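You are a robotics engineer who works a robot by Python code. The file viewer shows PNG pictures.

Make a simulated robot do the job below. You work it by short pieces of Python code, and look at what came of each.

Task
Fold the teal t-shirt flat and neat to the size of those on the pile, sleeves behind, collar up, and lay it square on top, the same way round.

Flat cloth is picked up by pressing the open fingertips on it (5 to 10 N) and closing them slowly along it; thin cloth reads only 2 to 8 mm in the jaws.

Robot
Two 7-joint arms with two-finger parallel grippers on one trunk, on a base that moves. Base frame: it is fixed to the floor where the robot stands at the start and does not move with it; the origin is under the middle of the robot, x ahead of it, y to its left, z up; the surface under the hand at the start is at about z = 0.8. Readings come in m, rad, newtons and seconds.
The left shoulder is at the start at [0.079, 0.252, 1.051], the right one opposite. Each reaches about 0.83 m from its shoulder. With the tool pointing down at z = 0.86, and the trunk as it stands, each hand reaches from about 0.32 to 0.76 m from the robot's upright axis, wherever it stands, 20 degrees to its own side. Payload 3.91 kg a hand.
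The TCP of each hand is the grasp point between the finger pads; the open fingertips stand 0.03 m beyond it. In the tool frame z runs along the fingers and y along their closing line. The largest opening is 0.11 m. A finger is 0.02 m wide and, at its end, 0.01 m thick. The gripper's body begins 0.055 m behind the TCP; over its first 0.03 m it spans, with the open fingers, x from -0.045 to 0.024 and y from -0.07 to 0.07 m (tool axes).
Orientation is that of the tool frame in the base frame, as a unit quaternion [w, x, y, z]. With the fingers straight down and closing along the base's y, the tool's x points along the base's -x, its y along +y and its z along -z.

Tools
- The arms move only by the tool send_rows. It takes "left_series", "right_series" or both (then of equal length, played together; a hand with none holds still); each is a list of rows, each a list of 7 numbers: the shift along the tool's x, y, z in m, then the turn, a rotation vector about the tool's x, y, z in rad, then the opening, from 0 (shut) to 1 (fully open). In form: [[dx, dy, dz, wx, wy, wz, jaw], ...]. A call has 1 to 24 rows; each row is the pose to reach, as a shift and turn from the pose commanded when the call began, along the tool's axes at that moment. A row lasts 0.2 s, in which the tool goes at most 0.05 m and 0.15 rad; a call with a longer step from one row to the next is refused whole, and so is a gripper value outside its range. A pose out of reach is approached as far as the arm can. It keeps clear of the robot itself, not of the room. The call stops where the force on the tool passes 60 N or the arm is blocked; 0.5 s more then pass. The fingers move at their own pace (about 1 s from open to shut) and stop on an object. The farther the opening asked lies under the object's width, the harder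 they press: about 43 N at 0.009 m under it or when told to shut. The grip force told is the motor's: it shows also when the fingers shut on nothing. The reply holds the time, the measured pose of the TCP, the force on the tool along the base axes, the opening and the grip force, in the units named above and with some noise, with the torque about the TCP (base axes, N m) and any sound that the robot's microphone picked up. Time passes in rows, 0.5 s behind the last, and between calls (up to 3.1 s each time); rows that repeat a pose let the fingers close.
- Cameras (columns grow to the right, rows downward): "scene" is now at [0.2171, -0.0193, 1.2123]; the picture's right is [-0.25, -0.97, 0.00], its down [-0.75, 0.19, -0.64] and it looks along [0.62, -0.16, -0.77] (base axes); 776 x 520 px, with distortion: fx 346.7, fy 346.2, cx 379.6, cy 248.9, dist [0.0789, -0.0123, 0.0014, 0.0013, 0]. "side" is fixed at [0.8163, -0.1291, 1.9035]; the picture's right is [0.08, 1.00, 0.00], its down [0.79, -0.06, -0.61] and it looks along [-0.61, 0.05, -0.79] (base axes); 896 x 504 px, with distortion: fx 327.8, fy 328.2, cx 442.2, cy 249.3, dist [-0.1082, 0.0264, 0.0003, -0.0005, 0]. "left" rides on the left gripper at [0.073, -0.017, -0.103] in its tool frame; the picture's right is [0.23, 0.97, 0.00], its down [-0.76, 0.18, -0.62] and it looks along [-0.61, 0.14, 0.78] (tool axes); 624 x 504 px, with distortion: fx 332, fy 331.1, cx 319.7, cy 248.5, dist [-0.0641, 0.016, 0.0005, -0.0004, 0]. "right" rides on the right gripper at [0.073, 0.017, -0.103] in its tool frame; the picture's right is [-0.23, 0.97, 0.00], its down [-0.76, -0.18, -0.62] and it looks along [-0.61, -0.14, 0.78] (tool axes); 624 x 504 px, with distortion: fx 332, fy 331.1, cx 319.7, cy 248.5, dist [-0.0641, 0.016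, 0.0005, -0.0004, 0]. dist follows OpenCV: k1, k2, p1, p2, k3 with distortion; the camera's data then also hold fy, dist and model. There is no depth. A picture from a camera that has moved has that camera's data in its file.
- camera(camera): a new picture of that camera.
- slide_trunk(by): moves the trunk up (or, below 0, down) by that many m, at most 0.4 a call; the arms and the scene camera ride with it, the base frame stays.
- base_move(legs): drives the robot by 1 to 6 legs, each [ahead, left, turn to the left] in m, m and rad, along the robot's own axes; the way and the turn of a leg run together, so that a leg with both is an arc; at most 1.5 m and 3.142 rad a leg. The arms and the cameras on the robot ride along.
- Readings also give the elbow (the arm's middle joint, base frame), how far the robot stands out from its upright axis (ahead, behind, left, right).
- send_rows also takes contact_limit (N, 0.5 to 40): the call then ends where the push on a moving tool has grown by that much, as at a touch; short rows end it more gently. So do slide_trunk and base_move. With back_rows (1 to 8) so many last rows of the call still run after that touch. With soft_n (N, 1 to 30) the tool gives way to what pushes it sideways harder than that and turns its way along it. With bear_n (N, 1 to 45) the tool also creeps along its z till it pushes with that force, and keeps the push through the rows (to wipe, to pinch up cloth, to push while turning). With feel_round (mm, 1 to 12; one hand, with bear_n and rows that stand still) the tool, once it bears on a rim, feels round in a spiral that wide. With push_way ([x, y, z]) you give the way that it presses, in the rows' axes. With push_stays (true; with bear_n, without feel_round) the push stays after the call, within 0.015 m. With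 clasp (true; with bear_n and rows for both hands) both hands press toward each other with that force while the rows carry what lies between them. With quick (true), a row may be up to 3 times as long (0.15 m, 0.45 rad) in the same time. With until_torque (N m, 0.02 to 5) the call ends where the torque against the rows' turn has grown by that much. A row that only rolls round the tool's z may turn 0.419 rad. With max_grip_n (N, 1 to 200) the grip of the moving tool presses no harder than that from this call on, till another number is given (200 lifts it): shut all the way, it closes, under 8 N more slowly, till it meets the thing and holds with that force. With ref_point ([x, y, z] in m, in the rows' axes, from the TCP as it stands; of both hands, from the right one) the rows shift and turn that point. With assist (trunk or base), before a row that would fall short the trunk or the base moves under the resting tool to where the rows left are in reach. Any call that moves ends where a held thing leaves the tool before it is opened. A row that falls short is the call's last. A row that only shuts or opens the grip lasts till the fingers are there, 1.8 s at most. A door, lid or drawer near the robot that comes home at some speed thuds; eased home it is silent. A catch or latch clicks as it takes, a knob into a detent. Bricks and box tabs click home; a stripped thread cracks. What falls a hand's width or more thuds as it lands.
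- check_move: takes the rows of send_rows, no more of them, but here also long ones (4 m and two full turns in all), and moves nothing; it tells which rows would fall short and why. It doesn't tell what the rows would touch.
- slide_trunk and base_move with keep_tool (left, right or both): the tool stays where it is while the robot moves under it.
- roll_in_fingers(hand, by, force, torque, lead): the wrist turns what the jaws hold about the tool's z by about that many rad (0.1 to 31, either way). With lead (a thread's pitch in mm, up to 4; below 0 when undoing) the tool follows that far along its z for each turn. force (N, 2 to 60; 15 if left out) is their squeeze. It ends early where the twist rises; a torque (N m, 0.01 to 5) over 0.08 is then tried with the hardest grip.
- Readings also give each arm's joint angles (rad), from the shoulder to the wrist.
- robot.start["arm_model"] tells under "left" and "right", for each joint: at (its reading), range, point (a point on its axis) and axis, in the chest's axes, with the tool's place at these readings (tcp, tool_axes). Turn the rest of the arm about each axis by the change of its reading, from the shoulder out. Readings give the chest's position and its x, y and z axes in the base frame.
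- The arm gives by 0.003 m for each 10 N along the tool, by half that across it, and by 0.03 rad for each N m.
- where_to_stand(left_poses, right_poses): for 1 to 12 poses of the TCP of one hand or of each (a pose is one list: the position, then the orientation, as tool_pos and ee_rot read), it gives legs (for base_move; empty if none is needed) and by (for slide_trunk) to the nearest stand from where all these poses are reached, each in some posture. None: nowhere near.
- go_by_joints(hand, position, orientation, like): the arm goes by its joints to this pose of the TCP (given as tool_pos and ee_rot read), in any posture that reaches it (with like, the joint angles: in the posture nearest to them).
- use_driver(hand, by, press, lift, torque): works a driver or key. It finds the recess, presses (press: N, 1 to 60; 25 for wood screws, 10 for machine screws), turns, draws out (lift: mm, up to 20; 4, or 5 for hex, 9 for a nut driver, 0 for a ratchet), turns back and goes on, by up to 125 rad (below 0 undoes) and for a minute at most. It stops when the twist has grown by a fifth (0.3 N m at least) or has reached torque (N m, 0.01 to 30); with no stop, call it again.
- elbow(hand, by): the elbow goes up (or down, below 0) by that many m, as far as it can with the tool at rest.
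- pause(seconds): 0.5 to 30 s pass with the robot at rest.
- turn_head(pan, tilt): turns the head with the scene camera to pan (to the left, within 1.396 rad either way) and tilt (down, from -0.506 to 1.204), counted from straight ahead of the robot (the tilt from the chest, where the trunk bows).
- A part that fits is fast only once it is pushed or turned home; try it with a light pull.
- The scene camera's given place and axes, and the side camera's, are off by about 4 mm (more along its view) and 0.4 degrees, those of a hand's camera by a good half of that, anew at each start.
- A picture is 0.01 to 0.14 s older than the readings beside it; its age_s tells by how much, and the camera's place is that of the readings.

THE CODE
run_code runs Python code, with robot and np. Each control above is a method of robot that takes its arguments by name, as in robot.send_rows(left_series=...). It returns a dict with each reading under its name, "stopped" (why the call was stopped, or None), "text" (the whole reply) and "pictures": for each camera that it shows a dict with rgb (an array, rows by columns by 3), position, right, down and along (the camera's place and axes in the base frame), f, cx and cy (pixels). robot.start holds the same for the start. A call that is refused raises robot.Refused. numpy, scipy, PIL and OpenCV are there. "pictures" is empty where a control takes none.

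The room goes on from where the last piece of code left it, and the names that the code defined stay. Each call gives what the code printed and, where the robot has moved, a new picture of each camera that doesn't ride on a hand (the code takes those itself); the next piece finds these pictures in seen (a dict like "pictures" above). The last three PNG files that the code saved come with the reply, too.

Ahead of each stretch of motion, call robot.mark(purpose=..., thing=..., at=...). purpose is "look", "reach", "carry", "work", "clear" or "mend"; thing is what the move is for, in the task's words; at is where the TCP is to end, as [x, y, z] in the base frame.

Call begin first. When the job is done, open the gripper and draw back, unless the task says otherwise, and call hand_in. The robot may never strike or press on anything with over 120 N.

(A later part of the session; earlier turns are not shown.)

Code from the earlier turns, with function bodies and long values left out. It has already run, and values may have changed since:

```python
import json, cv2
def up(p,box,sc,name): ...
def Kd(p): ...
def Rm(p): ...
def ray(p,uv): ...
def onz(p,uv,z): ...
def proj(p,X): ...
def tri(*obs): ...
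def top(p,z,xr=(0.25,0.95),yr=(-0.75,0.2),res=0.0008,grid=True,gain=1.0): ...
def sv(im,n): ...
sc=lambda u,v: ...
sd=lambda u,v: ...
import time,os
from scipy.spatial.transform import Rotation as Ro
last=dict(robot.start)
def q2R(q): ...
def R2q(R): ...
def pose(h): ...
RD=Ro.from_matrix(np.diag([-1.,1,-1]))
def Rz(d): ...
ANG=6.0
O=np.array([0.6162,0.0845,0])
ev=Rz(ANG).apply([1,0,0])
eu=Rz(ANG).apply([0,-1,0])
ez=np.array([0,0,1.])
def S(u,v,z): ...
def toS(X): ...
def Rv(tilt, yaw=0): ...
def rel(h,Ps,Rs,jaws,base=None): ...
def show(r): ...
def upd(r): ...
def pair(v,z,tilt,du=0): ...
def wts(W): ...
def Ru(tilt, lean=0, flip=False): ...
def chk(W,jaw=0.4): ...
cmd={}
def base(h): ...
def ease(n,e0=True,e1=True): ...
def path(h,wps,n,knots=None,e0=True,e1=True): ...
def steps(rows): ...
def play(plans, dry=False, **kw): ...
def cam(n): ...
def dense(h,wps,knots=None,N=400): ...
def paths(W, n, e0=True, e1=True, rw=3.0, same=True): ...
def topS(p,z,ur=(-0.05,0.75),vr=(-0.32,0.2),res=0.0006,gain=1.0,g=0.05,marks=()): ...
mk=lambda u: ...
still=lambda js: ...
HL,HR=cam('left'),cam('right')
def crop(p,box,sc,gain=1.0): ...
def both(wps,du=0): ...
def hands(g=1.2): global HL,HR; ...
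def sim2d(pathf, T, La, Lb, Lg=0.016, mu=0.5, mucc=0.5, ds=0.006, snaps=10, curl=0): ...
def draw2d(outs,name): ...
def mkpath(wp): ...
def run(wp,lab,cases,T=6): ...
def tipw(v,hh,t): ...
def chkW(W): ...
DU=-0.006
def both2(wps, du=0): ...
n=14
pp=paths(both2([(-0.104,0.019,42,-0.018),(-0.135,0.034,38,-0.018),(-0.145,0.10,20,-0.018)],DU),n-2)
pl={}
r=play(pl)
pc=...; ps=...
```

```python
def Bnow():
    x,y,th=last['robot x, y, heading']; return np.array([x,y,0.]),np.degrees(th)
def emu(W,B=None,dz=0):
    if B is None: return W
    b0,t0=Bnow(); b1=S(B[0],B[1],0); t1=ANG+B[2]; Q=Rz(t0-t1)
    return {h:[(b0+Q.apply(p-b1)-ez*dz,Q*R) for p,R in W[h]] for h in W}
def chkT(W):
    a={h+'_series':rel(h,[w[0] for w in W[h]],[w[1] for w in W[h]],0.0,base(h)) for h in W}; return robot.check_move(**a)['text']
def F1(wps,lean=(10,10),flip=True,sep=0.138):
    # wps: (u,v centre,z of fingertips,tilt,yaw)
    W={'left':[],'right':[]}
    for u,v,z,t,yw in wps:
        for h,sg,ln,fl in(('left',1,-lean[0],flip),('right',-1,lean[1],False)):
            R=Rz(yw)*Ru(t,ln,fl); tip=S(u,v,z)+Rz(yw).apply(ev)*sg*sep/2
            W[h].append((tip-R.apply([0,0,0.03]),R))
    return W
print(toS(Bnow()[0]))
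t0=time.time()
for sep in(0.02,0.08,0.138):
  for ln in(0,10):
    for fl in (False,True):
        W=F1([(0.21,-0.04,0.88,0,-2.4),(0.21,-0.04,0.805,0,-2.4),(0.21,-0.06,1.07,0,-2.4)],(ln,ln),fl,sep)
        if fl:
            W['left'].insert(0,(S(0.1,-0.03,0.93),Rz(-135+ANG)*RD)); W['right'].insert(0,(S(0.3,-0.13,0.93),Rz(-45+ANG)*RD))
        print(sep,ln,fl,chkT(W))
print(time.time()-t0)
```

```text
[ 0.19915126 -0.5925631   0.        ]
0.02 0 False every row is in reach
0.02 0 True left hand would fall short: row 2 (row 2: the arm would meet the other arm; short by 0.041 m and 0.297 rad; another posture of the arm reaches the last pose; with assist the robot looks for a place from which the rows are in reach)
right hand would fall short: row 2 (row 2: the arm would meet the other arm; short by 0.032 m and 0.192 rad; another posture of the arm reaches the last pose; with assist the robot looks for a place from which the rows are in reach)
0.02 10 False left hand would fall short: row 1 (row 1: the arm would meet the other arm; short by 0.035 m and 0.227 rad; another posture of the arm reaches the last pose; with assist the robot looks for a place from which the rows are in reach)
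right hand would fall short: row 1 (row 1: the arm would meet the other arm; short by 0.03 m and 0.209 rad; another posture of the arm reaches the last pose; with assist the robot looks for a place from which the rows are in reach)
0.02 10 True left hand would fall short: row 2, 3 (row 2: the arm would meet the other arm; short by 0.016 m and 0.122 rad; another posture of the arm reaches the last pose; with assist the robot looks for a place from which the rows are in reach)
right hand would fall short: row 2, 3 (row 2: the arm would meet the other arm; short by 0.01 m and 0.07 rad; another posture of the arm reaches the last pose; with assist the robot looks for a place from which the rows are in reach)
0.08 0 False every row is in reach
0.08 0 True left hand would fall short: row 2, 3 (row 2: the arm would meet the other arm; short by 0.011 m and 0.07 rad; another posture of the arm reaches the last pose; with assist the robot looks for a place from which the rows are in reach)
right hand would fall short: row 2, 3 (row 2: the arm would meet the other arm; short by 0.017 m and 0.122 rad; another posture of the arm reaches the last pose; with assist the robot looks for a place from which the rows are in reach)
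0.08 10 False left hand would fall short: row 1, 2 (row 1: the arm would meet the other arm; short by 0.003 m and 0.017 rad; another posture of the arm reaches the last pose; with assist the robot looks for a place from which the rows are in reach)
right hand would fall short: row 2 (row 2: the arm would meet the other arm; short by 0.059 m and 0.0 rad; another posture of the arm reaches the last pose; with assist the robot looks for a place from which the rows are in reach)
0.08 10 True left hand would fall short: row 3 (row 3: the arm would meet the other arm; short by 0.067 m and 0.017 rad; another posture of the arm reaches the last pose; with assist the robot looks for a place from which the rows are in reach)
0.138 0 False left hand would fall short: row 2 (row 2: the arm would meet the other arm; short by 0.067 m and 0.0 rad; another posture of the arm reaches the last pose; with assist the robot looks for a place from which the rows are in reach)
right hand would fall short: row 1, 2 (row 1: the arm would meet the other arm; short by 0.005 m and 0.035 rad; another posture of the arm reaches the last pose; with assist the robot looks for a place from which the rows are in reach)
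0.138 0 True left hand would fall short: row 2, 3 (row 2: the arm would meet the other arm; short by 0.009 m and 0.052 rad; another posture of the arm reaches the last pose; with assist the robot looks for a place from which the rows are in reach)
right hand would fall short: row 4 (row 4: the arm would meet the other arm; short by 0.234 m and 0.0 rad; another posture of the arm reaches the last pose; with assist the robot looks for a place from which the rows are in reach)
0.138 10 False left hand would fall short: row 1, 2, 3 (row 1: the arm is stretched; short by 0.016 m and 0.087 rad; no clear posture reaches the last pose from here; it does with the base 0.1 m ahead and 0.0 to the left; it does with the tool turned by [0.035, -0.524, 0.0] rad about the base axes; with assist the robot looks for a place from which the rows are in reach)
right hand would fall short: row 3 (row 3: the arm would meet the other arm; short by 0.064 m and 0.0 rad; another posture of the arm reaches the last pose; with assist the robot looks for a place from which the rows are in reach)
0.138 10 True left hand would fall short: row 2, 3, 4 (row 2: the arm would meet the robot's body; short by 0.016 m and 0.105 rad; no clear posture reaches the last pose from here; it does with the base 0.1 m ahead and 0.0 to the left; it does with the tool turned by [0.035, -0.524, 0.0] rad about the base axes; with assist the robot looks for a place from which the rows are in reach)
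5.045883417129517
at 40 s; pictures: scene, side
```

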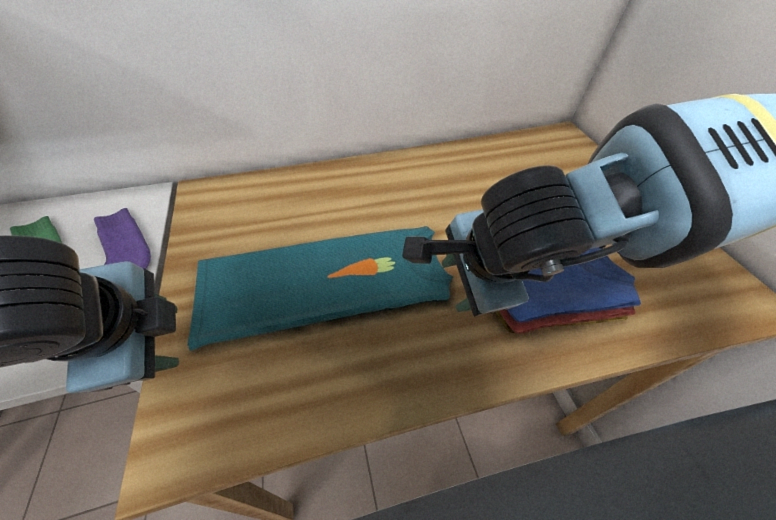

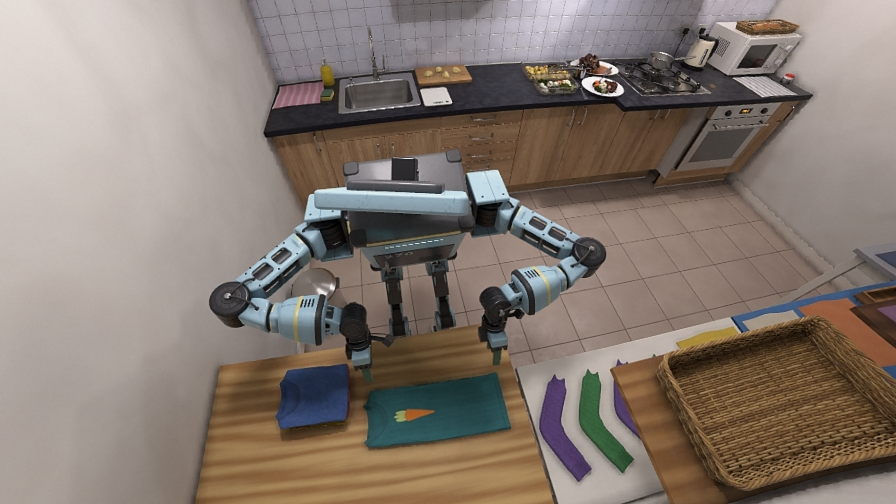

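```python
AM=robot.start['arm_model']
def rotm(a,t):
    K=np.array([[0,-a[2],a[1]],[a[2],0,-a[0]],[-a[1],a[0],0]]); return np.eye(3)+np.sin(t)*K+(1-np.cos(t))*K@K
MD={h:dict(at=np.array(AM[h]['at']),P=np.array(AM[h]['point']),A=np.array(AM[h]['axis'])/np.linalg.norm(AM[h]['axis'],axis=1)[:,None],tcp=np.array(AM[h]['tcp']),T=np.array(AM[h]['tool_axes']).T,rg=np.array(AM[h]['range'])) for h in('left','right')}
def fk(h,q):
    m=MD[h]; R=np.eye(3); t=np.zeros(3); Ps=[];As=[]
    for i in range(7):
        Ps.append(R@m['P'][i]+t); As.append(R@m['A'][i])
        Q=rotm(m['A'][i],q[i]-m['at'][i]); t=t+R@(m['P'][i]-Q@m['P'][i]); R=R@Q
    return np.array(Ps),np.array(As),R@m['tcp']+t,R@m['T']
def chest(): return np.array(last['chest position']),np.array(last['chest axes']).T
def caps(h,q):
    P,A,p,R=fk(h,q); w=P[5]; e=P[3]; f=-A[4] if (e-w)@A[4]<0 else A[4]
    T=lambda x,y,z:p+R@np.array([x,y,z]); cy=-0.017 if h=='left' else 0.017
    return [(P[1],e,0.048),(e-A[3]*0.02,e+A[3]*0.02,0.055),(w+f*0.125,w+f*0.16,0.062),(w+f*0.2,w+f*0.28,0.042),(w-A[5]*0.015,w+A[5]*0.015,0.047),
            (T(0,0,-0.14),T(0,0,-0.115),0.036),(T(-0.008,-0.04,-0.078),T(-0.008,0.04,-0.078),0.034),(T(0.03,cy,-0.125),T(0.08,cy,-0.113),0.018),(T(0,0,-0.05),T(0,0,0.02),0.014)]
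for h in('left','right'):
    c,Rc=chest(); P,A,p,R=fk(h,np.array(last[h+'_joint angles'])); print(c+Rc@p,pose(h)[0],(Ro.from_matrix(Rc@R).inv()*pose(h)[1]).magnitude(),np.linalg.norm(P[3]-P[1]),np.linalg.norm(P[5]-P[3]),np.linalg.norm(p-P[5]))
def overlay(p,box,sc,extra=()):
    im=crop(p,box,sc,1.2).copy(); c,Rc=chest(); rng=np.random.default_rng(0)
    for a,b,r in caps('left',np.array(last['left_joint angles']))+caps('right',np.array(last['right_joint angles'])):
        d=rng.normal(size=(400,3)); d*=r/np.linalg.norm(d,axis=1)[:,None]; uv=proj(p,c+np.vstack([a+d,b+d])@Rc.T)
        if (uv==-99).any(): continue
        cv2.polylines(im,[cv2.convexHull(((uv-box[:2]+0.5)*sc).astype(np.int32))],True,(255,0,0),1)
    for lo,hi in extra:
        V=np.array([[x,y,z] for x in(lo[0],hi[0]) for y in(lo[1],hi[1]) for z in(lo[2],hi[2])]); uv=((proj(p,c+V@Rc.T)-box[:2]+0.5)*sc).astype(int)
        for i in range(8):
            for k in(1,2,4):
                if not i&k: cv2.line(im,tuple(map(int,uv[i])),tuple(map(int,uv[i|k])),(255,255,0),1)
    return im
BOX=[((-0.10,-0.16,-0.22),(0.10,0.16,0.10)),((0.0,-0.16,0.17),(0.10,0.16,0.24))]
sv(overlay(ps,(190,140,630,420),3.3,BOX),'a.png'); sv(overlay(pc,(0,0,776,520),1.7),'b.png')
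c,Rc=chest(); print(Rc.T@(pc['position']-c))
```

```text
[0.46662315 0.06165802 0.92597563] [0.4669 0.0614 0.9257] 0.0004500416795143308 0.3341496742542007 0.30865796230361386 0.1899809423308672
[ 0.48485016 -0.32717148  0.92604846] [ 0.4851 -0.327   0.926 ] 0.002087418691466118 0.3341499722353706 0.3087134804498017 0.1900009004040451
[ 0.05835826 -0.01944641  0.20494278]
at 40 s; pictures: a.png, b.png
```

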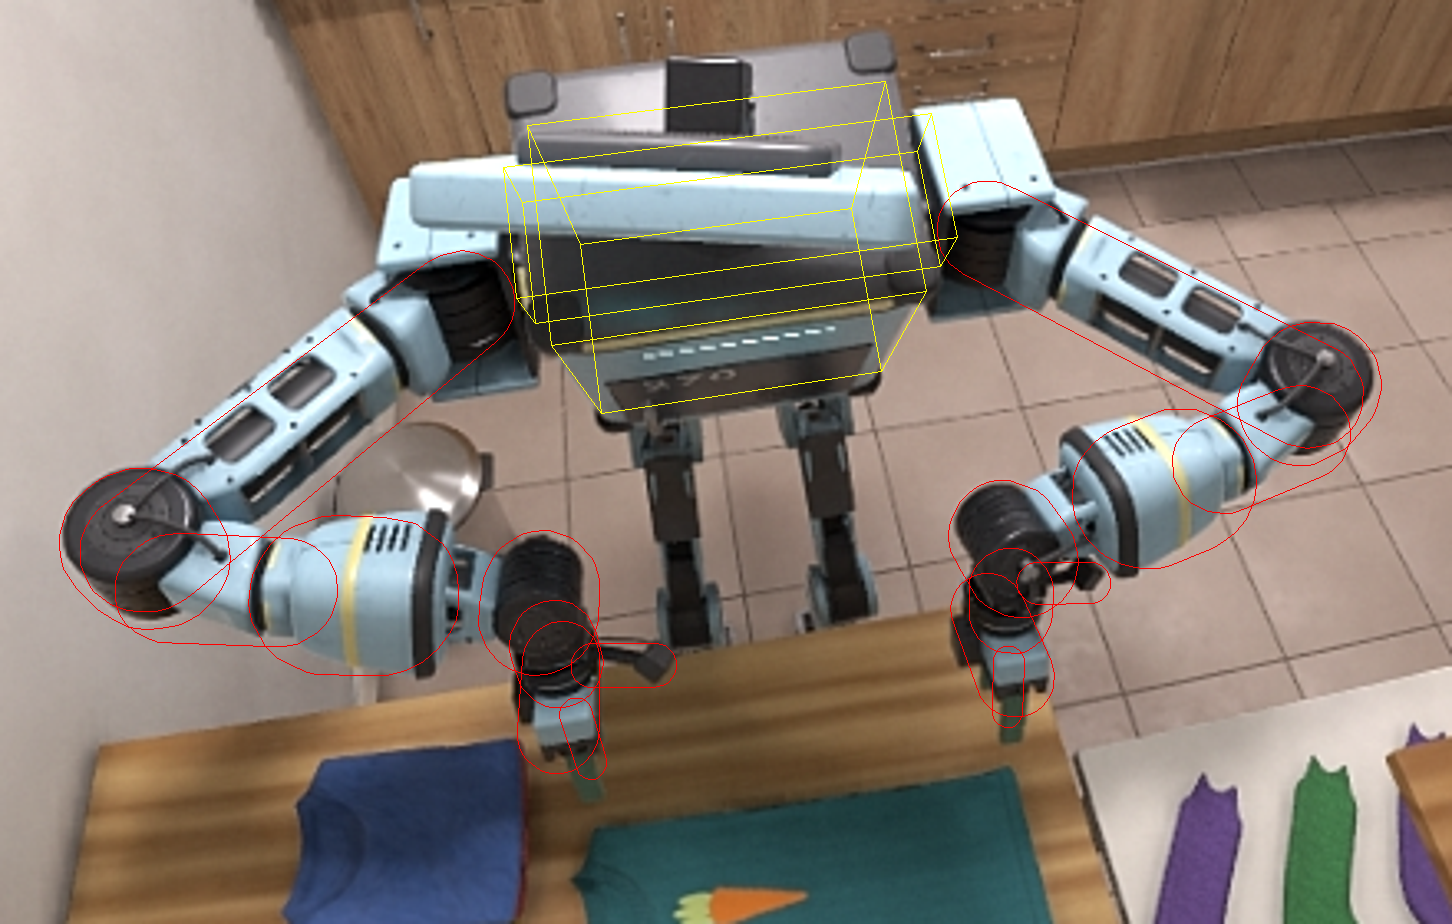

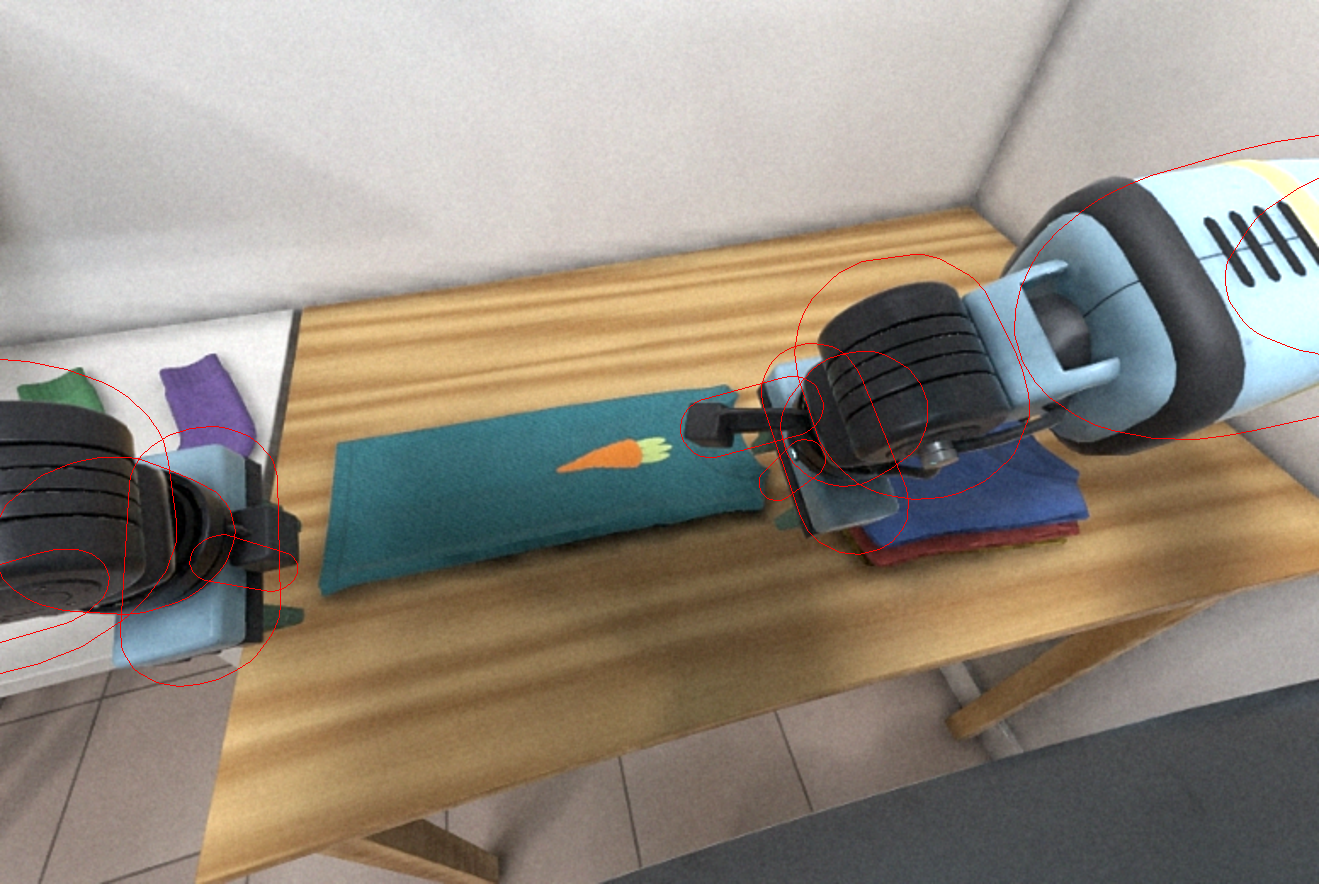

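```python
c0,Rc0=chest(); b0,t0_=Bnow()
CH=(Rz(-t0_).apply(c0-b0),Rz(-t0_).as_matrix()@Rc0)   # chest in robot frame
def swv(h,P):
    s,e,w=P[1],P[3],P[5]; n=(w-s)/np.linalg.norm(w-s); dn=CH[1].T@np.array([0,0,-1.]); a=dn-n*(dn@n); a/=np.linalg.norm(a); b=np.cross(n,a)*(1 if h=='left' else -1); d=e-s
    return np.arctan2(d@b,d@a)
obs={'left':[[1.909,0.665,-1.716,1.752,1.44,-1.374,-0.459],[2.468,0.742,-1.386,1.932,1.819,-1.822,-0.332],[2.066,0.436,-1.587,1.119,1.456,-1.415,-0.873],[1.724,0.836,-1.829,2.162,0.374,-1.272,0.066],last['left_joint angles']],
'right':[[2.042,0.681,-1.895,1.761,-1.607,1.267,-0.489],[2.628,0.801,-1.58,1.953,-1.244,1.7,-0.396],[2.161,0.44,-1.768,1.147,-1.546,1.319,-0.855],[1.874,0.805,-2.025,2.206,-2.772,1.253,0.213],last['right_joint angles']]}
for h in obs: print(h,[round(np.degrees(swv(h,fk(h,np.array(q))[0]))) for q in obs[h]])
def ik(h,p,R,q,it=25):
    q=np.array(q,float); rg=MD[h]['rg']
    for i in range(it):
        P,A,pp_,RR=fk(h,q); M=R@RR.T; e=np.r_[p-pp_,0.3*Ro.from_matrix(M).as_rotvec()]
        if np.linalg.norm(e)<3e-4: break
        J=np.vstack([np.cross(A,pp_-P).T,0.3*A.T])
        free=np.ones(7)
        for _ in range(2):
            Jf=J*free; dq=Jf.T@np.linalg.solve(Jf@Jf.T+2e-4*np.eye(6),e)
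            hit=((q+dq<rg[:,0])&(q<rg[:,0]+1e-3))|((q+dq>rg[:,1])&(q>rg[:,1]-1e-3))
            if not hit.any(): break
            free[hit]=0
        q=np.clip(q+dq*min(1,0.3/np.abs(dq).max()),rg[:,0],rg[:,1])
    return q,np.linalg.norm(e)
tt=np.linspace(0,1,5)[:,None]
def sph(h,q):
    C=caps(h,q); return np.vstack([a+tt*(b-a) for a,b,r in C]),np.repeat([r for a,b,r in C],5)
BOX=[((-0.10,-0.16,-0.22),(0.105,0.16,0.10)),((-0.02,-0.19,0.16),(0.09,0.17,0.26))]
def clear(ql,qr):
    (a,ra),(b,rb)=sph('left',ql),sph('right',qr); ra[10:15]=0.07; rb[10:15]=0.07
    aa=(np.linalg.norm(a[:,None]-b[None],axis=2)-ra[:,None]-rb[None]).min()
    X=np.vstack([a[3:],b[3:]]); r=np.r_[ra[3:],rb[3:]]
    bd=min((np.linalg.norm(np.maximum(0,np.maximum(np.array(lo)-X,X-np.array(hi))),axis=1)-r).min() for lo,hi in BOX)
    return aa,bd
def inchest(p,R,B,dz=0):
    Q=Rz(-(ANG+B[2])); pr=Q.apply(p-S(B[0],B[1],0)); return CH[1].T@(pr-CH[0]-ez*dz),CH[1].T@(Q*R).as_matrix()
def evalW(W,B,q0,verbose=False,dz=0):
    q=dict(q0); res=[]
    for i in range(len(W['left'])):
        er=0
        for h in q: q[h],e=ik(h,*inchest(*W[h][i],B,dz),q[h]); er=max(er,e)
        aa,bd=clear(q['left'],q['right']); jm=min(np.minimum(q[h]-MD[h]['rg'][:,0],MD[h]['rg'][:,1]-q[h]).min() for h in q)
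        res.append((er,aa,bd,jm,min(q['left'][3],q['right'][3])))
        if verbose: print(np.round(res[-1],3),q['left'].round(2),q['right'].round(2))
    res=np.array(res); return np.r_[res[:,0].max(),res[:,1:].min(0)],q
qs={'left':np.array([1.95,0.4,-1.7,1.5,1.4,-1.35,-2.0]),'right':np.array([2.1,0.5,-1.9,2.0,-1.6,1.25,-2.0])}
PIN=[(0.21,-0.04,0.805,0,-2.4),(0.21,-0.045,0.95,0,-2.4),(0.21,-0.06,1.10,5,-2.4)]
LAY=[(0.60,-0.138,1.11,15,-1),(0.73,-0.138,1.07,25,-1),(0.62,-0.138,0.96,25,-1),(0.50,-0.138,0.875,35,-1)]
t0=time.time()
for nm,WP,us in(('pin',PIN,np.arange(-0.15,0.3,0.05)),('lay',LAY,np.arange(0.15,0.6,0.05))):
    out=[]
    for th in(0,-15,-30,-45):
        for u in us:
            for v in(-0.64,-0.59,-0.54,-0.50):
                m,_=evalW(F1(WP,(3,3),True),(u,v,th),qs)
                if m[0]<0.002: out.append((min(m[1]+0.01,m[2],m[3]/5,(m[4]-0.5)/6),u,v,th,*m[1:]))
    out.sort(reverse=True); print(nm); print(np.round(out[:10],3))
print(time.time()-t0)
```

```text
left [95, 88, 91, 95, 92]
right [103, 95, 101, 102, 100]
pin
[[ 5.100e-02 -1.500e-01 -5.000e-01 -4.500e+01  4.600e-02  7.000e-02
   2.530e-01  8.970e-01]
 [ 5.000e-02 -1.000e-01 -5.000e-01 -4.500e+01  4.400e-02  6.000e-02
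   2.520e-01  1.197e+00]
 [ 5.000e-02 -5.000e-02 -5.000e-01 -3.000e+01  4.000e-02  9.200e-02
   2.530e-01  1.009e+00]
 [ 5.000e-02 -5.000e-02 -5.000e-01 -4.500e+01  4.300e-02  5.000e-02
   2.500e-01  1.374e+00]
 [ 4.900e-02  0.000e+00 -5.400e-01 -3.000e+01  4.000e-02  6.500e-02
   2.470e-01  1.084e+00]
 [ 4.900e-02  0.000e+00 -5.000e-01 -3.000e+01  3.900e-02  7.300e-02
   2.560e-01  1.262e+00]
 [ 4.900e-02  5.000e-02 -5.400e-01 -3.000e+01  4.000e-02  5.100e-02
   2.460e-01  1.300e+00]
 [ 4.900e-02 -1.000e-01 -5.400e-01 -4.500e+01  4.500e-02  5.100e-02
   2.440e-01  1.032e+00]
 [ 4.900e-02  5.000e-02 -5.000e-01 -3.000e+01  3.900e-02  5.600e-02
   2.570e-01  1.458e+00]
 [ 4.800e-02  1.500e-01 -5.400e-01 -1.500e+01  3.800e-02  5.500e-02
   2.430e-01  1.256e+00]]
lay
[[ 4.800e-02  3.000e-01 -5.000e-01 -3.000e+01  3.800e-02  5.600e-02
   2.490e-01  9.370e-01]
 [ 4.300e-02  3.000e-01 -5.400e-01 -3.000e+01  3.800e-02  7.800e-02
   2.230e-01  7.580e-01]
 [ 3.400e-02  4.000e-01 -5.400e-01 -1.500e+01  3.700e-02  4.600e-02
   1.710e-01  9.400e-01]
 [ 3.100e-02  2.500e-01 -5.000e-01 -4.500e+01  4.000e-02  6.900e-02
   1.530e-01  1.089e+00]
 [ 2.900e-02  2.000e-01 -5.000e-01 -4.500e+01  4.100e-02  8.500e-02
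   1.980e-01  6.730e-01]
 [ 2.800e-02  5.000e-01 -5.400e-01  0.000e+00  3.400e-02  3.000e-02
   1.410e-01  1.044e+00]
 [ 1.900e-02  3.500e-01 -5.000e-01 -3.000e+01  3.800e-02  4.500e-02
   9.700e-02  1.245e+00]
 [ 1.900e-02  2.500e-01 -5.400e-01 -4.500e+01  4.000e-02  6.300e-02
   9.600e-02  9.630e-01]
 [ 1.900e-02  4.000e-01 -5.000e-01 -1.500e+01  3.700e-02  1.900e-02
   1.520e-01  1.117e+00]
 [ 1.800e-02  4.000e-01 -5.900e-01 -1.500e+01  3.800e-02  6.300e-02
   1.160e-01  6.050e-01]]
6.181963682174683
at 40 s; pictures: none, as the robot has not moved
```

```python
np.set_printoptions(suppress=True,linewidth=160)
ALL=[(0.21,-0.04,0.805,0,-2.4),(0.29,-0.045,0.91,0,-2.4),(0.38,-0.055,1.02,0,-2.4),(0.42,-0.07,1.10,5,-2),(0.58,-0.138,1.11,18,-1),(0.725,-0.138,1.07,28,-1),(0.62,-0.138,0.96,28,-1),(0.50,-0.138,0.875,35,-1)]
out=[]
for th in(-15,-20,-25,-30,-35,-40):
    for u in np.arange(0.2,0.42,0.025):
        for v in(-0.58,-0.56,-0.54,-0.52,-0.50,-0.48):
            m,_=evalW(F1(ALL,(0,3),True),(u,v,th),qs)
            if m[0]<0.002: out.append((min(m[1]+0.02,m[2],m[3]/4,(m[4]-0.5)/6),u,v,th,*m[1:]))
out.sort(reverse=True); print(np.round(out[:15],3))
evalW(F1(ALL,(0,3),True),out[0][1:4],qs,True);
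```

```text
[[  0.      0.325  -0.48  -15.      0.026   0.016   0.      0.858]
 [  0.      0.325  -0.5   -15.      0.026   0.033   0.      0.757]
 [  0.      0.3    -0.48  -20.      0.026   0.032   0.      0.832]
 [ -0.017   0.2    -0.48  -35.      0.026   0.049   0.      0.396]]
[0.    0.026 0.086 0.    1.318] [ 1.87  0.88 -1.77  1.91  1.37 -1.31 -1.85] [ 1.72 -0.4  -1.72  1.32 -1.88  1.48 -1.61]
[0.    0.026 0.101 0.247 1.688] [ 2.03  0.69 -1.65  1.88  1.56 -1.5  -1.72] [ 1.89 -0.15 -1.53  1.69 -1.74  1.64 -1.53]
[0.    0.026 0.081 0.199 1.676] [ 2.19  0.42 -1.53  1.68  1.74 -1.66 -1.65] [ 2.03  0.09 -1.32  1.91 -1.52  1.81 -1.54]
[0.    0.026 0.048 0.034 1.57 ] [ 2.29  0.33 -1.43  1.57  1.84 -1.7  -1.62] [ 2.18  0.13 -1.2   1.9  -1.33  1.97 -1.55]
[0.    0.026 0.016 0.    1.39 ] [ 2.29 -0.   -1.39  1.39  1.78 -1.48 -1.45] [ 2.39  0.58 -1.33  2.26 -1.12  2.01 -1.66]
[0.    0.028 0.053 0.009 0.858] [ 2.19 -0.38 -1.41  0.86  1.67 -1.26 -1.64] [ 2.51  0.97 -1.68  2.38 -1.43  2.   -2.07]
[0.    0.026 0.073 0.082 1.511] [ 2.03  0.02 -1.58  1.51  1.49 -1.08 -1.38] [ 2.28  0.58 -1.82  2.43 -1.55  1.83 -1.59]
[0.    0.027 0.082 0.169 1.949] [ 1.87  0.44 -1.71  1.95  1.21 -0.84 -1.28] [ 2.07  0.03 -1.93  2.15 -1.6   1.84 -1.28]
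at 40 s; pictures: none, as the robot has not moved
```

```python
def wallc(q,B):
    X,r=sph('right',q); Xw=S(B[0],B[1],0)+Rz(ANG+B[2]).apply(CH[0]+X@CH[1].T); return 0.94-((Xw-O)@eu+r).max()
def evalW2(W,B,q0):
    q=dict(q0); M=[]
    for i in range(len(W['left'])):
        m,q=evalW({h:[W[h][i]] for h in W},B,q); M.append([*m,wallc(q['right'],B)])
    M=np.array(M); return np.r_[M[:,0].max(),M[:,1:].min(0)],q
PIN=[(0.207,-0.039,0.805,0,-2.7),(0.28,-0.045,0.91,0,-2.7),(0.36,-0.055,1.02,3,-2.7),(0.40,-0.07,1.10,8,-2.5)]
LAY=[(0.56,-0.10,1.11,12,-2.2),(0.725,-0.147,1.07,25,-2.2),(0.62,-0.142,0.96,28,-2.2),(0.50,-0.138,0.875,38,-2.2)]
LN=(3,4)
for nm,WP,us in(('pin',PIN,np.arange(0.05,0.3,0.04)),('lay',LAY,np.arange(0.25,0.5,0.03))):
    out=[]
    for th in(-10,-15,-20,-25,-30,-35):
        for u in us:
            for v in(-0.56,-0.54,-0.52,-0.50):
                m,_=evalW2(F1(WP,LN,True),(u,v,th),qs)
                if m[0]<0.002: out.append((min(m[2],m[3]/4,(m[4]-0.55)/6,m[5]-0.02),u,v,th,*m[1:]))
    out.sort(reverse=True); print(nm); print(np.round(out[:14],3))
```

```text
pin
[[  0.078   0.13   -0.5   -25.      0.041   0.092   0.311   1.02    0.274]
 [  0.075   0.17   -0.5   -20.      0.041   0.082   0.299   1.086   0.249]
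 [  0.071   0.17   -0.52  -20.      0.042   0.089   0.282   0.986   0.256]
 [  0.07    0.21   -0.5   -15.      0.041   0.073   0.28    1.136   0.231]
 [  0.067   0.21   -0.52  -15.      0.042   0.084   0.268   1.038   0.237]
 [  0.066   0.09   -0.5   -30.      0.042   0.092   0.311   0.943   0.306]
 [  0.065   0.21   -0.5   -10.      0.042   0.065   0.294   0.983   0.225]
 [  0.065   0.25   -0.5   -10.      0.042   0.066   0.259   1.173   0.219]
 [  0.063   0.25   -0.52  -10.      0.036   0.078   0.252   1.073   0.223]
 [  0.062   0.21   -0.54  -15.      0.04    0.085   0.253   0.922   0.243]
 [  0.062   0.13   -0.52  -25.      0.042   0.089   0.292   0.922   0.283]
 [  0.062   0.17   -0.5   -15.      0.041   0.073   0.292   0.921   0.241]
 [  0.06    0.25   -0.54  -10.      0.029   0.083   0.241   0.956   0.228]
 [  0.057   0.09   -0.5   -35.      0.042   0.094   0.226   1.108   0.321]]
code29:22: RuntimeWarning: divide by zero encountered in scalar divide
  q=np.clip(q+dq*min(1,0.3/np.abs(dq).max()),rg[:,0],rg[:,1])
lay
[[  0.047   0.28   -0.5   -35.      0.042   0.074   0.19    1.012   0.072]
 [  0.043   0.28   -0.52  -35.      0.042   0.072   0.173   0.943   0.079]
 [  0.039   0.28   -0.5   -30.      0.042   0.072   0.21    0.831   0.059]
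 [  0.039   0.28   -0.54  -35.      0.042   0.066   0.154   0.863   0.087]
 [  0.037   0.25   -0.5   -35.      0.042   0.075   0.235   0.771   0.095]
 [  0.035   0.31   -0.56  -30.      0.041   0.066   0.139   0.806   0.061]
 [  0.033   0.28   -0.56  -35.      0.042   0.06    0.132   0.767   0.095]
 [  0.033   0.31   -0.54  -30.      0.041   0.071   0.155   0.902   0.053]
 [  0.032   0.28   -0.52  -30.      0.042   0.071   0.195   0.74    0.065]
 [  0.025   0.31   -0.52  -30.      0.041   0.072   0.168   0.983   0.045]
 [  0.025   0.31   -0.5   -35.      0.042   0.065   0.1     1.198   0.052]
 [  0.022   0.31   -0.52  -35.      0.042   0.06    0.087   1.139   0.059]
 [  0.02    0.25   -0.52  -35.      0.042   0.073   0.217   0.673   0.101]
 [  0.02    0.31   -0.54  -25.      0.041   0.066   0.147   0.685   0.04 ]]
at 40 s; pictures: none, as the robot has not moved
```

```python
BP=(0.20,-0.52,-17); BL=(0.285,-0.52,-32)
def interpW(W0,W,ns):
    out={h:[] for h in W}
    for h in W:
        prev=W0[h]
        for w,k in zip(W[h],ns):
            for s in np.arange(1,k+1)/k:
                out[h].append((prev[0]+(w[0]-prev[0])*s,Ro.from_rotvec((w[1]*prev[1].inv()).as_rotvec()*s)*prev[1]))
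            prev=w
    return out
cur={h:base(h) for h in('left','right')}
Wp=emu(F1([(0.207,-0.039,0.87,0,-2.7)]+PIN,LN,True),BP)
mid={'left':(Wp['left'][0][0]+Rz(ANG).apply([0,0.07,0.02]),None),'right':(Wp['right'][0][0]+Rz(ANG).apply([-0.01,-0.07,0.02]),None)}
W=interpW(cur,Wp,[10,2,3,3,3]); print(len(W['left']),chkT(W))
q={h:np.array(last[h+'_joint angles']) for h in cur}; Bc=(*toS(Bnow()[0])[:2],Bnow()[1]-ANG)
m,q=evalW(W,Bc,q,True)
Wl=emu(F1(LAY[1:],LN,True),BL)
W2={h:Wp[h][:1]+Wp[h][-1:]+Wl[h] for h in Wl}
W=interpW(cur,W2,[7,4,5,4,4]); print(len(W['left']),chkT(W))
q={h:np.array(last[h+'_joint angles']) for h in cur}; m,q=evalW(W,Bc,q,True)
```

```text
21 every row is in reach
[0.    0.22  0.142 0.183 2.229] [ 1.97  0.88 -1.68  2.23  1.16 -1.39 -0.3 ] [ 2.15  0.78 -1.88  2.33 -1.99  1.33 -0.13]
[0.    0.195 0.144 0.221 2.171] [ 1.98  0.86 -1.68  2.17  1.21 -1.36 -0.48] [ 2.15  0.68 -1.88  2.29 -1.96  1.31 -0.25]
[0.    0.175 0.144 0.27  2.11 ] [ 1.99  0.84 -1.69  2.11  1.27 -1.34 -0.65] [ 2.15  0.58 -1.88  2.24 -1.92  1.29 -0.39]
[0.    0.154 0.142 0.33  2.045] [ 1.99  0.81 -1.7   2.04  1.33 -1.32 -0.83] [ 2.15  0.48 -1.88  2.18 -1.88  1.27 -0.54]
[0.    0.117 0.145 0.401 1.977] [ 1.99  0.78 -1.7   1.98  1.38 -1.32 -1.01] [ 2.15  0.38 -1.87  2.11 -1.83  1.25 -0.7 ]
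[0.    0.087 0.133 0.482 1.905] [ 2.    0.74 -1.7   1.91  1.44 -1.33 -1.18] [ 2.14  0.28 -1.86  2.03 -1.78  1.25 -0.88]
[0.    0.066 0.123 0.574 1.831] [ 1.99  0.7  -1.71  1.83  1.49 -1.34 -1.35] [ 2.13  0.18 -1.85  1.94 -1.72  1.24 -1.06]
[0.    0.057 0.114 0.48  1.754] [ 1.99  0.66 -1.71  1.75  1.53 -1.37 -1.52] [ 2.12  0.08 -1.85  1.84 -1.67  1.25 -1.26]
[0.    0.046 0.101 0.379 1.675] [ 1.99  0.61 -1.71  1.67  1.57 -1.39 -1.69] [ 2.11 -0.02 -1.84  1.72 -1.62  1.27 -1.46]
[0.    0.042 0.089 0.275 1.591] [ 1.99  0.56 -1.72  1.59  1.6  -1.43 -1.86] [ 2.09 -0.13 -1.83  1.59 -1.57  1.3  -1.68]
[0.    0.042 0.093 0.261 1.566] [ 1.94  0.55 -1.74  1.57  1.56 -1.38 -1.87] [ 2.04 -0.14 -1.88  1.57 -1.62  1.25 -1.68]
[0.    0.042 0.097 0.246 1.53 ] [ 1.89  0.53 -1.76  1.53  1.52 -1.32 -1.88] [ 1.98 -0.16 -1.93  1.53 -1.66  1.21 -1.68]
[0.    0.042 0.1   0.331 1.52 ] [ 1.94  0.48 -1.73  1.52  1.56 -1.38 -1.85] [ 2.05 -0.07 -1.89  1.63 -1.62  1.24 -1.68]
[0.    0.042 0.105 0.415 1.489] [ 1.99  0.43 -1.7   1.49  1.61 -1.44 -1.83] [ 2.12  0.01 -1.84  1.72 -1.58  1.28 -1.69]
[0.    0.042 0.106 0.498 1.44 ] [ 2.04  0.36 -1.67  1.44  1.65 -1.5  -1.82] [ 2.18  0.1  -1.8   1.79 -1.52  1.32 -1.72]
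[0.    0.042 0.105 0.468 1.381] [ 2.08  0.3  -1.63  1.38  1.7  -1.54 -1.81] [ 2.25  0.17 -1.76  1.84 -1.46  1.37 -1.76]
[0.    0.042 0.106 0.425 1.3  ] [ 2.13  0.23 -1.59  1.3   1.74 -1.58 -1.81] [ 2.31  0.25 -1.72  1.87 -1.4   1.43 -1.8 ]
[0.    0.042 0.109 0.381 1.194] [ 2.18  0.14 -1.56  1.19  1.78 -1.63 -1.83] [ 2.37  0.32 -1.68  1.89 -1.33  1.5  -1.85]
[0.    0.042 0.107 0.364 1.156] [ 2.21  0.12 -1.53  1.16  1.8  -1.64 -1.83] [ 2.42  0.34 -1.66  1.89 -1.29  1.56 -1.88]
[0.    0.042 0.095 0.348 1.108] [ 2.25  0.08 -1.5   1.11  1.82 -1.66 -1.83] [ 2.47  0.37 -1.64  1.88 -1.24  1.62 -1.91]
[0.    0.043 0.084 0.328 1.048] [ 2.28  0.04 -1.47  1.05  1.84 -1.68 -1.83] [ 2.51  0.39 -1.62  1.87 -1.2   1.68 -1.94]
24 every row is in reach
[0.    0.208 0.142 0.198 2.205] [ 1.98  0.87 -1.68  2.21  1.18 -1.38 -0.38] [ 2.15  0.73 -1.88  2.32 -1.98  1.32 -0.18]
[0.    0.177 0.144 0.262 2.119] [ 1.99  0.84 -1.69  2.12  1.26 -1.34 -0.63] [ 2.15  0.59 -1.88  2.25 -1.93  1.29 -0.37]
[0.    0.143 0.143 0.349 2.026] [ 1.99  0.8  -1.7   2.03  1.34 -1.32 -0.88] [ 2.15  0.45 -1.88  2.16 -1.86  1.26 -0.58]
[0.    0.095 0.136 0.458 1.926] [ 2.    0.75 -1.71  1.93  1.42 -1.32 -1.13] [ 2.14  0.31 -1.87  2.06 -1.79  1.25 -0.82]
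[0.    0.064 0.121 0.565 1.82 ] [ 2.    0.69 -1.71  1.82  1.49 -1.34 -1.38] [ 2.13  0.16 -1.86  1.93 -1.71  1.24 -1.09]
[0.    0.052 0.106 0.422 1.709] [ 2.    0.63 -1.72  1.71  1.55 -1.38 -1.62] [ 2.12  0.02 -1.84  1.77 -1.63  1.26 -1.38]
[0.    0.042 0.089 0.274 1.591] [ 1.99  0.56 -1.72  1.59  1.6  -1.42 -1.86] [ 2.09 -0.13 -1.83  1.59 -1.57  1.29 -1.68]
[0.    0.042 0.093 0.413 1.542] [ 2.07  0.46 -1.66  1.54  1.68 -1.49 -1.81] [ 2.21  0.01 -1.77  1.73 -1.49  1.38 -1.7 ]
[0.    0.042 0.092 0.461 1.441] [ 2.14  0.34 -1.6   1.44  1.75 -1.55 -1.79] [ 2.31  0.15 -1.7   1.83 -1.39  1.47 -1.75]
[0.    0.042 0.097 0.402 1.283] [ 2.21  0.21 -1.54  1.28  1.81 -1.61 -1.79] [ 2.4   0.27 -1.65  1.87 -1.3   1.58 -1.83]
[0.    0.042 0.085 0.312 1.05 ] [ 2.29  0.05 -1.49  1.05  1.86 -1.67 -1.84] [ 2.49  0.39 -1.6   1.87 -1.21  1.7  -1.93]
[0.    0.042 0.087 0.285 1.015] [ 2.27  0.02 -1.48  1.01  1.84 -1.6  -1.8 ] [ 2.49  0.43 -1.63  1.89 -1.27  1.72 -2.02]
[0.    0.042 0.086 0.264 0.981] [ 2.26 -0.01 -1.48  0.98  1.82 -1.53 -1.76] [ 2.49  0.48 -1.66  1.91 -1.33  1.74 -2.12]
[0.    0.043 0.086 0.249 0.946] [ 2.24 -0.04 -1.48  0.95  1.8  -1.46 -1.72] [ 2.48  0.53 -1.69  1.93 -1.4   1.76 -2.21]
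[0.    0.045 0.085 0.242 0.909] [ 2.22 -0.07 -1.48  0.91  1.77 -1.38 -1.68] [ 2.48  0.57 -1.72  1.95 -1.47  1.77 -2.31]
[0.    0.046 0.081 0.243 0.869] [ 2.2  -0.11 -1.48  0.87  1.75 -1.31 -1.64] [ 2.48  0.62 -1.76  1.97 -1.55  1.76 -2.41]
[0.    0.045 0.102 0.264 1.106] [ 2.16  0.03 -1.51  1.11  1.71 -1.24 -1.54] [ 2.44  0.56 -1.78  2.01 -1.58  1.74 -2.3 ]
[0.    0.044 0.12  0.282 1.286] [ 2.12  0.14 -1.54  1.29  1.66 -1.18 -1.48] [ 2.4   0.49 -1.8   2.05 -1.61  1.73 -2.19]
[0.    0.043 0.127 0.296 1.434] [ 2.08  0.24 -1.57  1.43  1.61 -1.12 -1.43] [ 2.35  0.41 -1.83  2.06 -1.64  1.71 -2.08]
[0.    0.043 0.118 0.305 1.559] [ 2.04  0.33 -1.6   1.56  1.56 -1.06 -1.39] [ 2.31  0.32 -1.85  2.06 -1.67  1.7  -1.99]
[0.    0.042 0.107 0.286 1.701] [ 2.    0.44 -1.63  1.7   1.48 -0.98 -1.35] [ 2.27  0.2  -1.88  2.04 -1.68  1.72 -1.89]
[0.    0.042 0.099 0.263 1.82 ] [ 1.96  0.55 -1.65  1.82  1.41 -0.9  -1.32] [ 2.22  0.08 -1.91  1.99 -1.7   1.74 -1.8 ]
[0.    0.042 0.093 0.239 1.917] [ 1.91  0.66 -1.68  1.92  1.32 -0.83 -1.31] [ 2.18 -0.05 -1.94  1.93 -1.7   1.77 -1.73]
[0.    0.042 0.082 0.215 1.843] [ 1.85  0.76 -1.7   1.99  1.25 -0.75 -1.32] [ 2.13 -0.17 -1.97  1.84 -1.71  1.79 -1.68]
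at 40 s; pictures: scene, side
```

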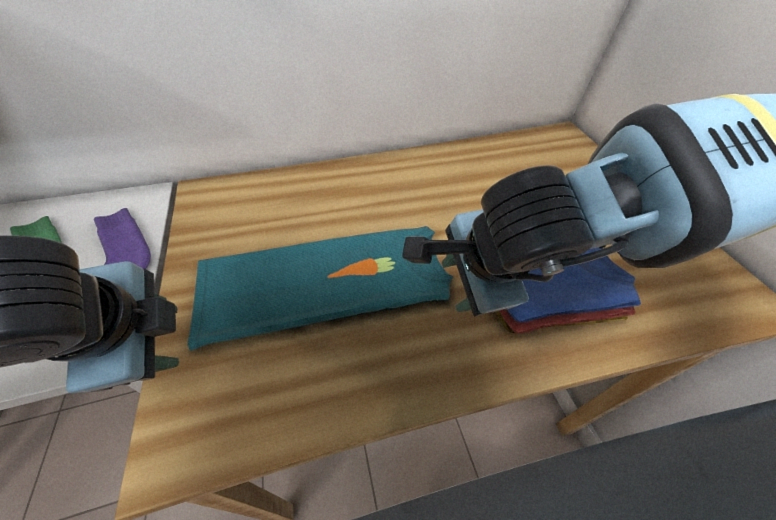

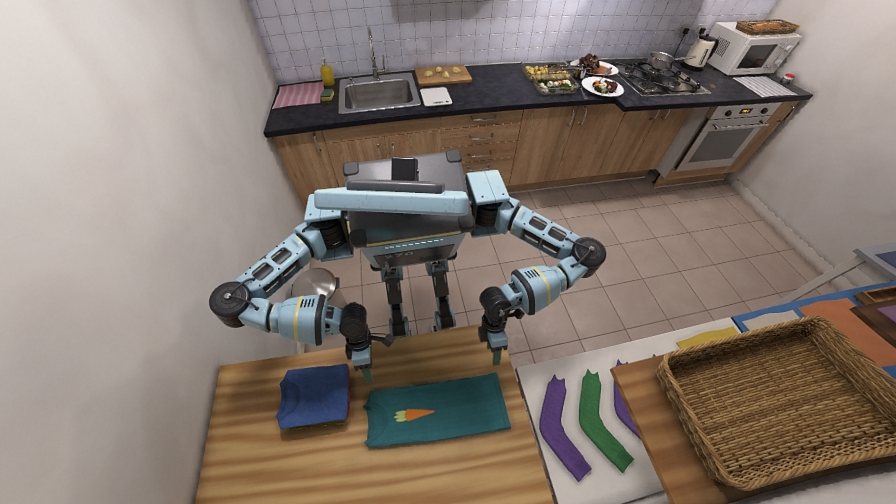

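```python
def leg_to(B):
    b0,t0=Bnow(); d=Rz(-t0).apply(S(B[0],B[1],0)-b0)[:2]; a=np.radians(ANG+B[2]-t0)
    k=(a/2)/np.sin(a/2) if abs(a)>1e-6 else 1; c,s=np.cos(a/2),np.sin(a/2)
    return [float(k*(c*d[0]+s*d[1])),float(k*(-s*d[0]+c*d[1])),float(a)]
Wh=F1([(0.207,-0.039,0.845,0,-2.7)],LN,True)
robot.mark(purpose="reach",thing="teal t-shirt",at=[float(x) for x in Wh['right'][0][0]-ez*0.04])
lg=leg_to(BP); print(lg)
r=upd(robot.base_move(legs=[lg])); cmd.clear(); show(r); print(toS(Bnow()[0]),Bnow()[1]-ANG)
if r['stopped'] is None:
    Wm=F1([(0.207,-0.039,0.885,0,-2.7)],LN,True)
    n=20; pp=paths({h:[Wm[h][0],Wh[h][0]] for h in Wh},n)
    Bc=(*toS(Bnow()[0])[:2],Bnow()[1]-ANG)
    print(evalW({h:list(zip(*pp[h])) for h in pp},Bc,{h:np.array(last[h+'_joint angles']) for h in pp})[0], [round(min(p[2] for p in pp[h][0][:12]),3) for h in pp])
    r=play({h:(*pp[h],0.5) for h in pp})
    if r: hands()
```

```text
[0.07218466611037137, 0.009769047167693022, -0.3009862177193762]
stopped: None
left [0.5909, -0.0657, 0.9259] [0.129, 0.76, 0.627, 0.113] F [-0.1, 0.0, -0.1] open 0.0554 grip 0.0 q [1.962, 0.88, -1.676, 2.274, 1.107, -1.442, -0.127] elb [0.5062, 0.2511, 1.1359]
right [0.4937, -0.4433, 0.9256] [0.131, 0.762, 0.625, 0.11] F [0.0, 0.2, 0.1] open 0.0548 grip 0.0 q [2.143, 0.88, -1.887, 2.351, -2.018, 1.332, -0.023] elb [0.3139, -0.709, 1.1719]
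[ 0.20008718 -0.51956102  0.        ] -17.115381225537973
[0.00029472 0.04134063 0.08872623 0.16852218 1.57222391] [np.float64(0.925), np.float64(0.924)]
{'left_series': (np.float64(0.0199), np.float64(0.096)), 'right_series': (np.float64(0.0221), np.float64(0.129))}
stopped: None
left [0.6696, -0.1217, 0.8753] [0.002, 0.999, 0.027, -0.027] F [0.0, 0.1, 0.0] open 0.0554 grip 0.1 q [1.939, 0.555, -1.717, 1.576, 1.557, -1.398, -1.869] elb [0.5511, 0.153, 1.1241]
right [0.5273, -0.1292, 0.8755] [0.035, -0.028, 0.999, 0.001] F [-0.2, 0.2, 0.1] open 0.0548 grip 0.1 q [2.04, -0.134, -1.854, 1.576, -1.618, 1.278, -1.67] elb [0.4649, -0.4219, 1.1511]
at 46 s; pictures: scene, side, a.png
```

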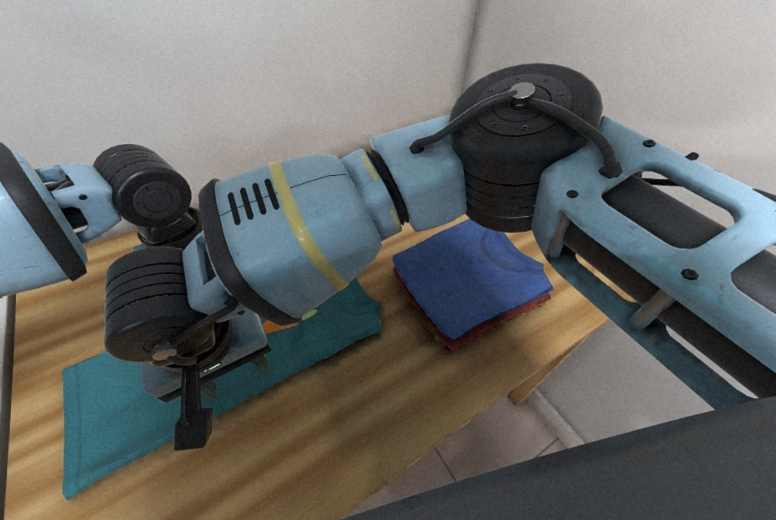

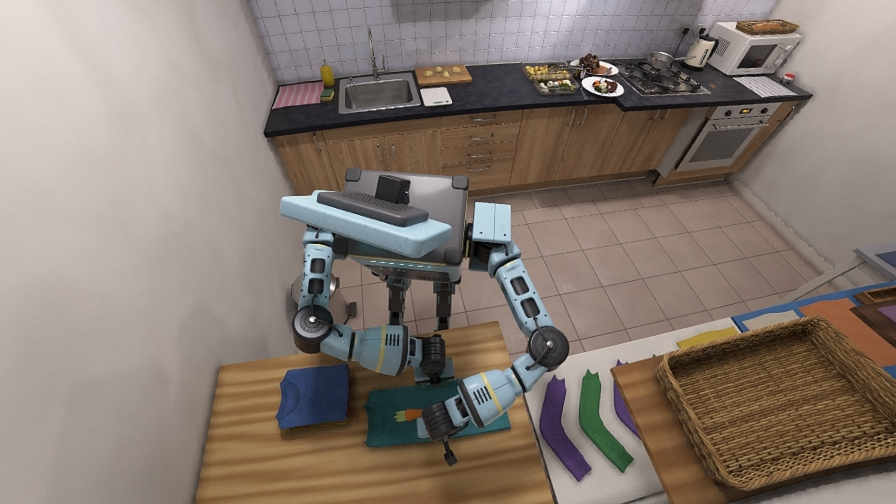

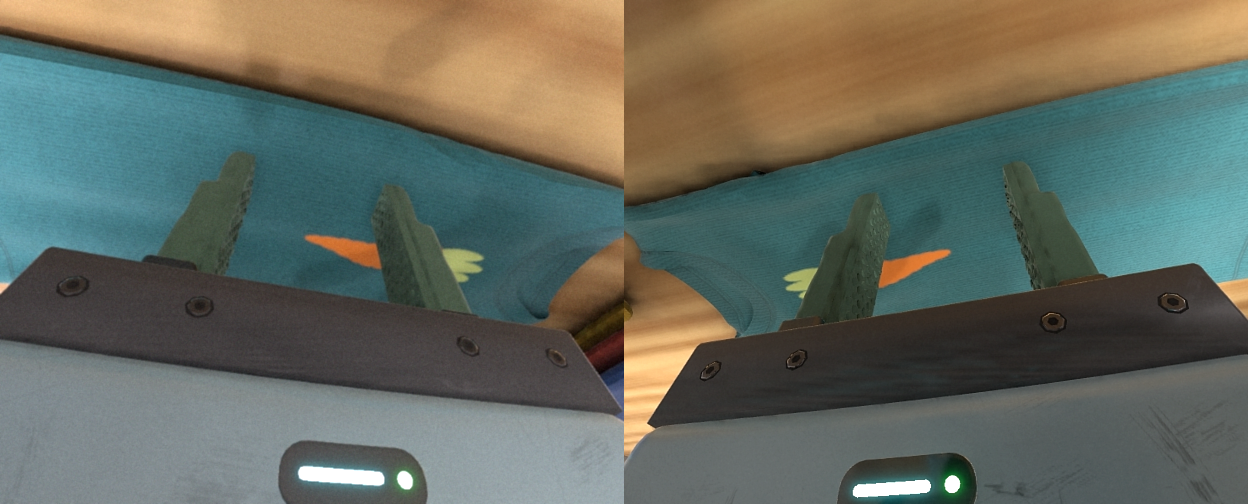

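```python
Wt=F1([(0.207,-0.039,0.805,0,-2.7)],LN,True)
def tipof(w): return w[0]+w[1].apply([0,0,0.03])
mk=lambda h:[tuple(toS(tipof(Wt[h][0])+Wt[h][0][1].apply([0,s*0.032,0]))[:2]) for s in(-1,0,1)]
print(mk('left'),mk('right'))
sv(np.vstack([topS(HL,0.810,(0.06,0.40),(-0.07,0.08),0.0003,1.2,0.02,mk('left')),topS(HR,0.810,(0.06,0.40),(-0.16,-0.01),0.0003,1.3,0.02,mk('right'))]),'b.png')
X,e=tri((HL,(304,236)),(HR,(951-624,251))); print(toS(X),e)
for z in(0.806,0.81): print(toS(onz(HL,(304,236),z)),toS(onz(HR,(951-624,251),z)))
```

```text
[(np.float64(0.17828586910018224), np.float64(0.03143080779508441)), (np.float64(0.21025034509896526), np.float64(0.02992340137237581)), (np.float64(0.24221482109774833), np.float64(0.0284159949496672))] [(np.float64(0.23571413089981766), np.float64(-0.10943080779508453)), (np.float64(0.20374965490103458), np.float64(-0.10792340137237592)), (np.float64(0.17178517890225156), np.float64(-0.10641599494966732))]
[ 0.21438919 -0.03252476  0.79967766] [0.0042, 0.0042]
[ 0.20970395 -0.02654417  0.806     ] [ 0.21733173 -0.03806648  0.806     ]
[ 0.20939829 -0.02326906  0.81      ] [ 0.2164848  -0.04170264  0.81      ]
at 46 s; pictures: b.png
```

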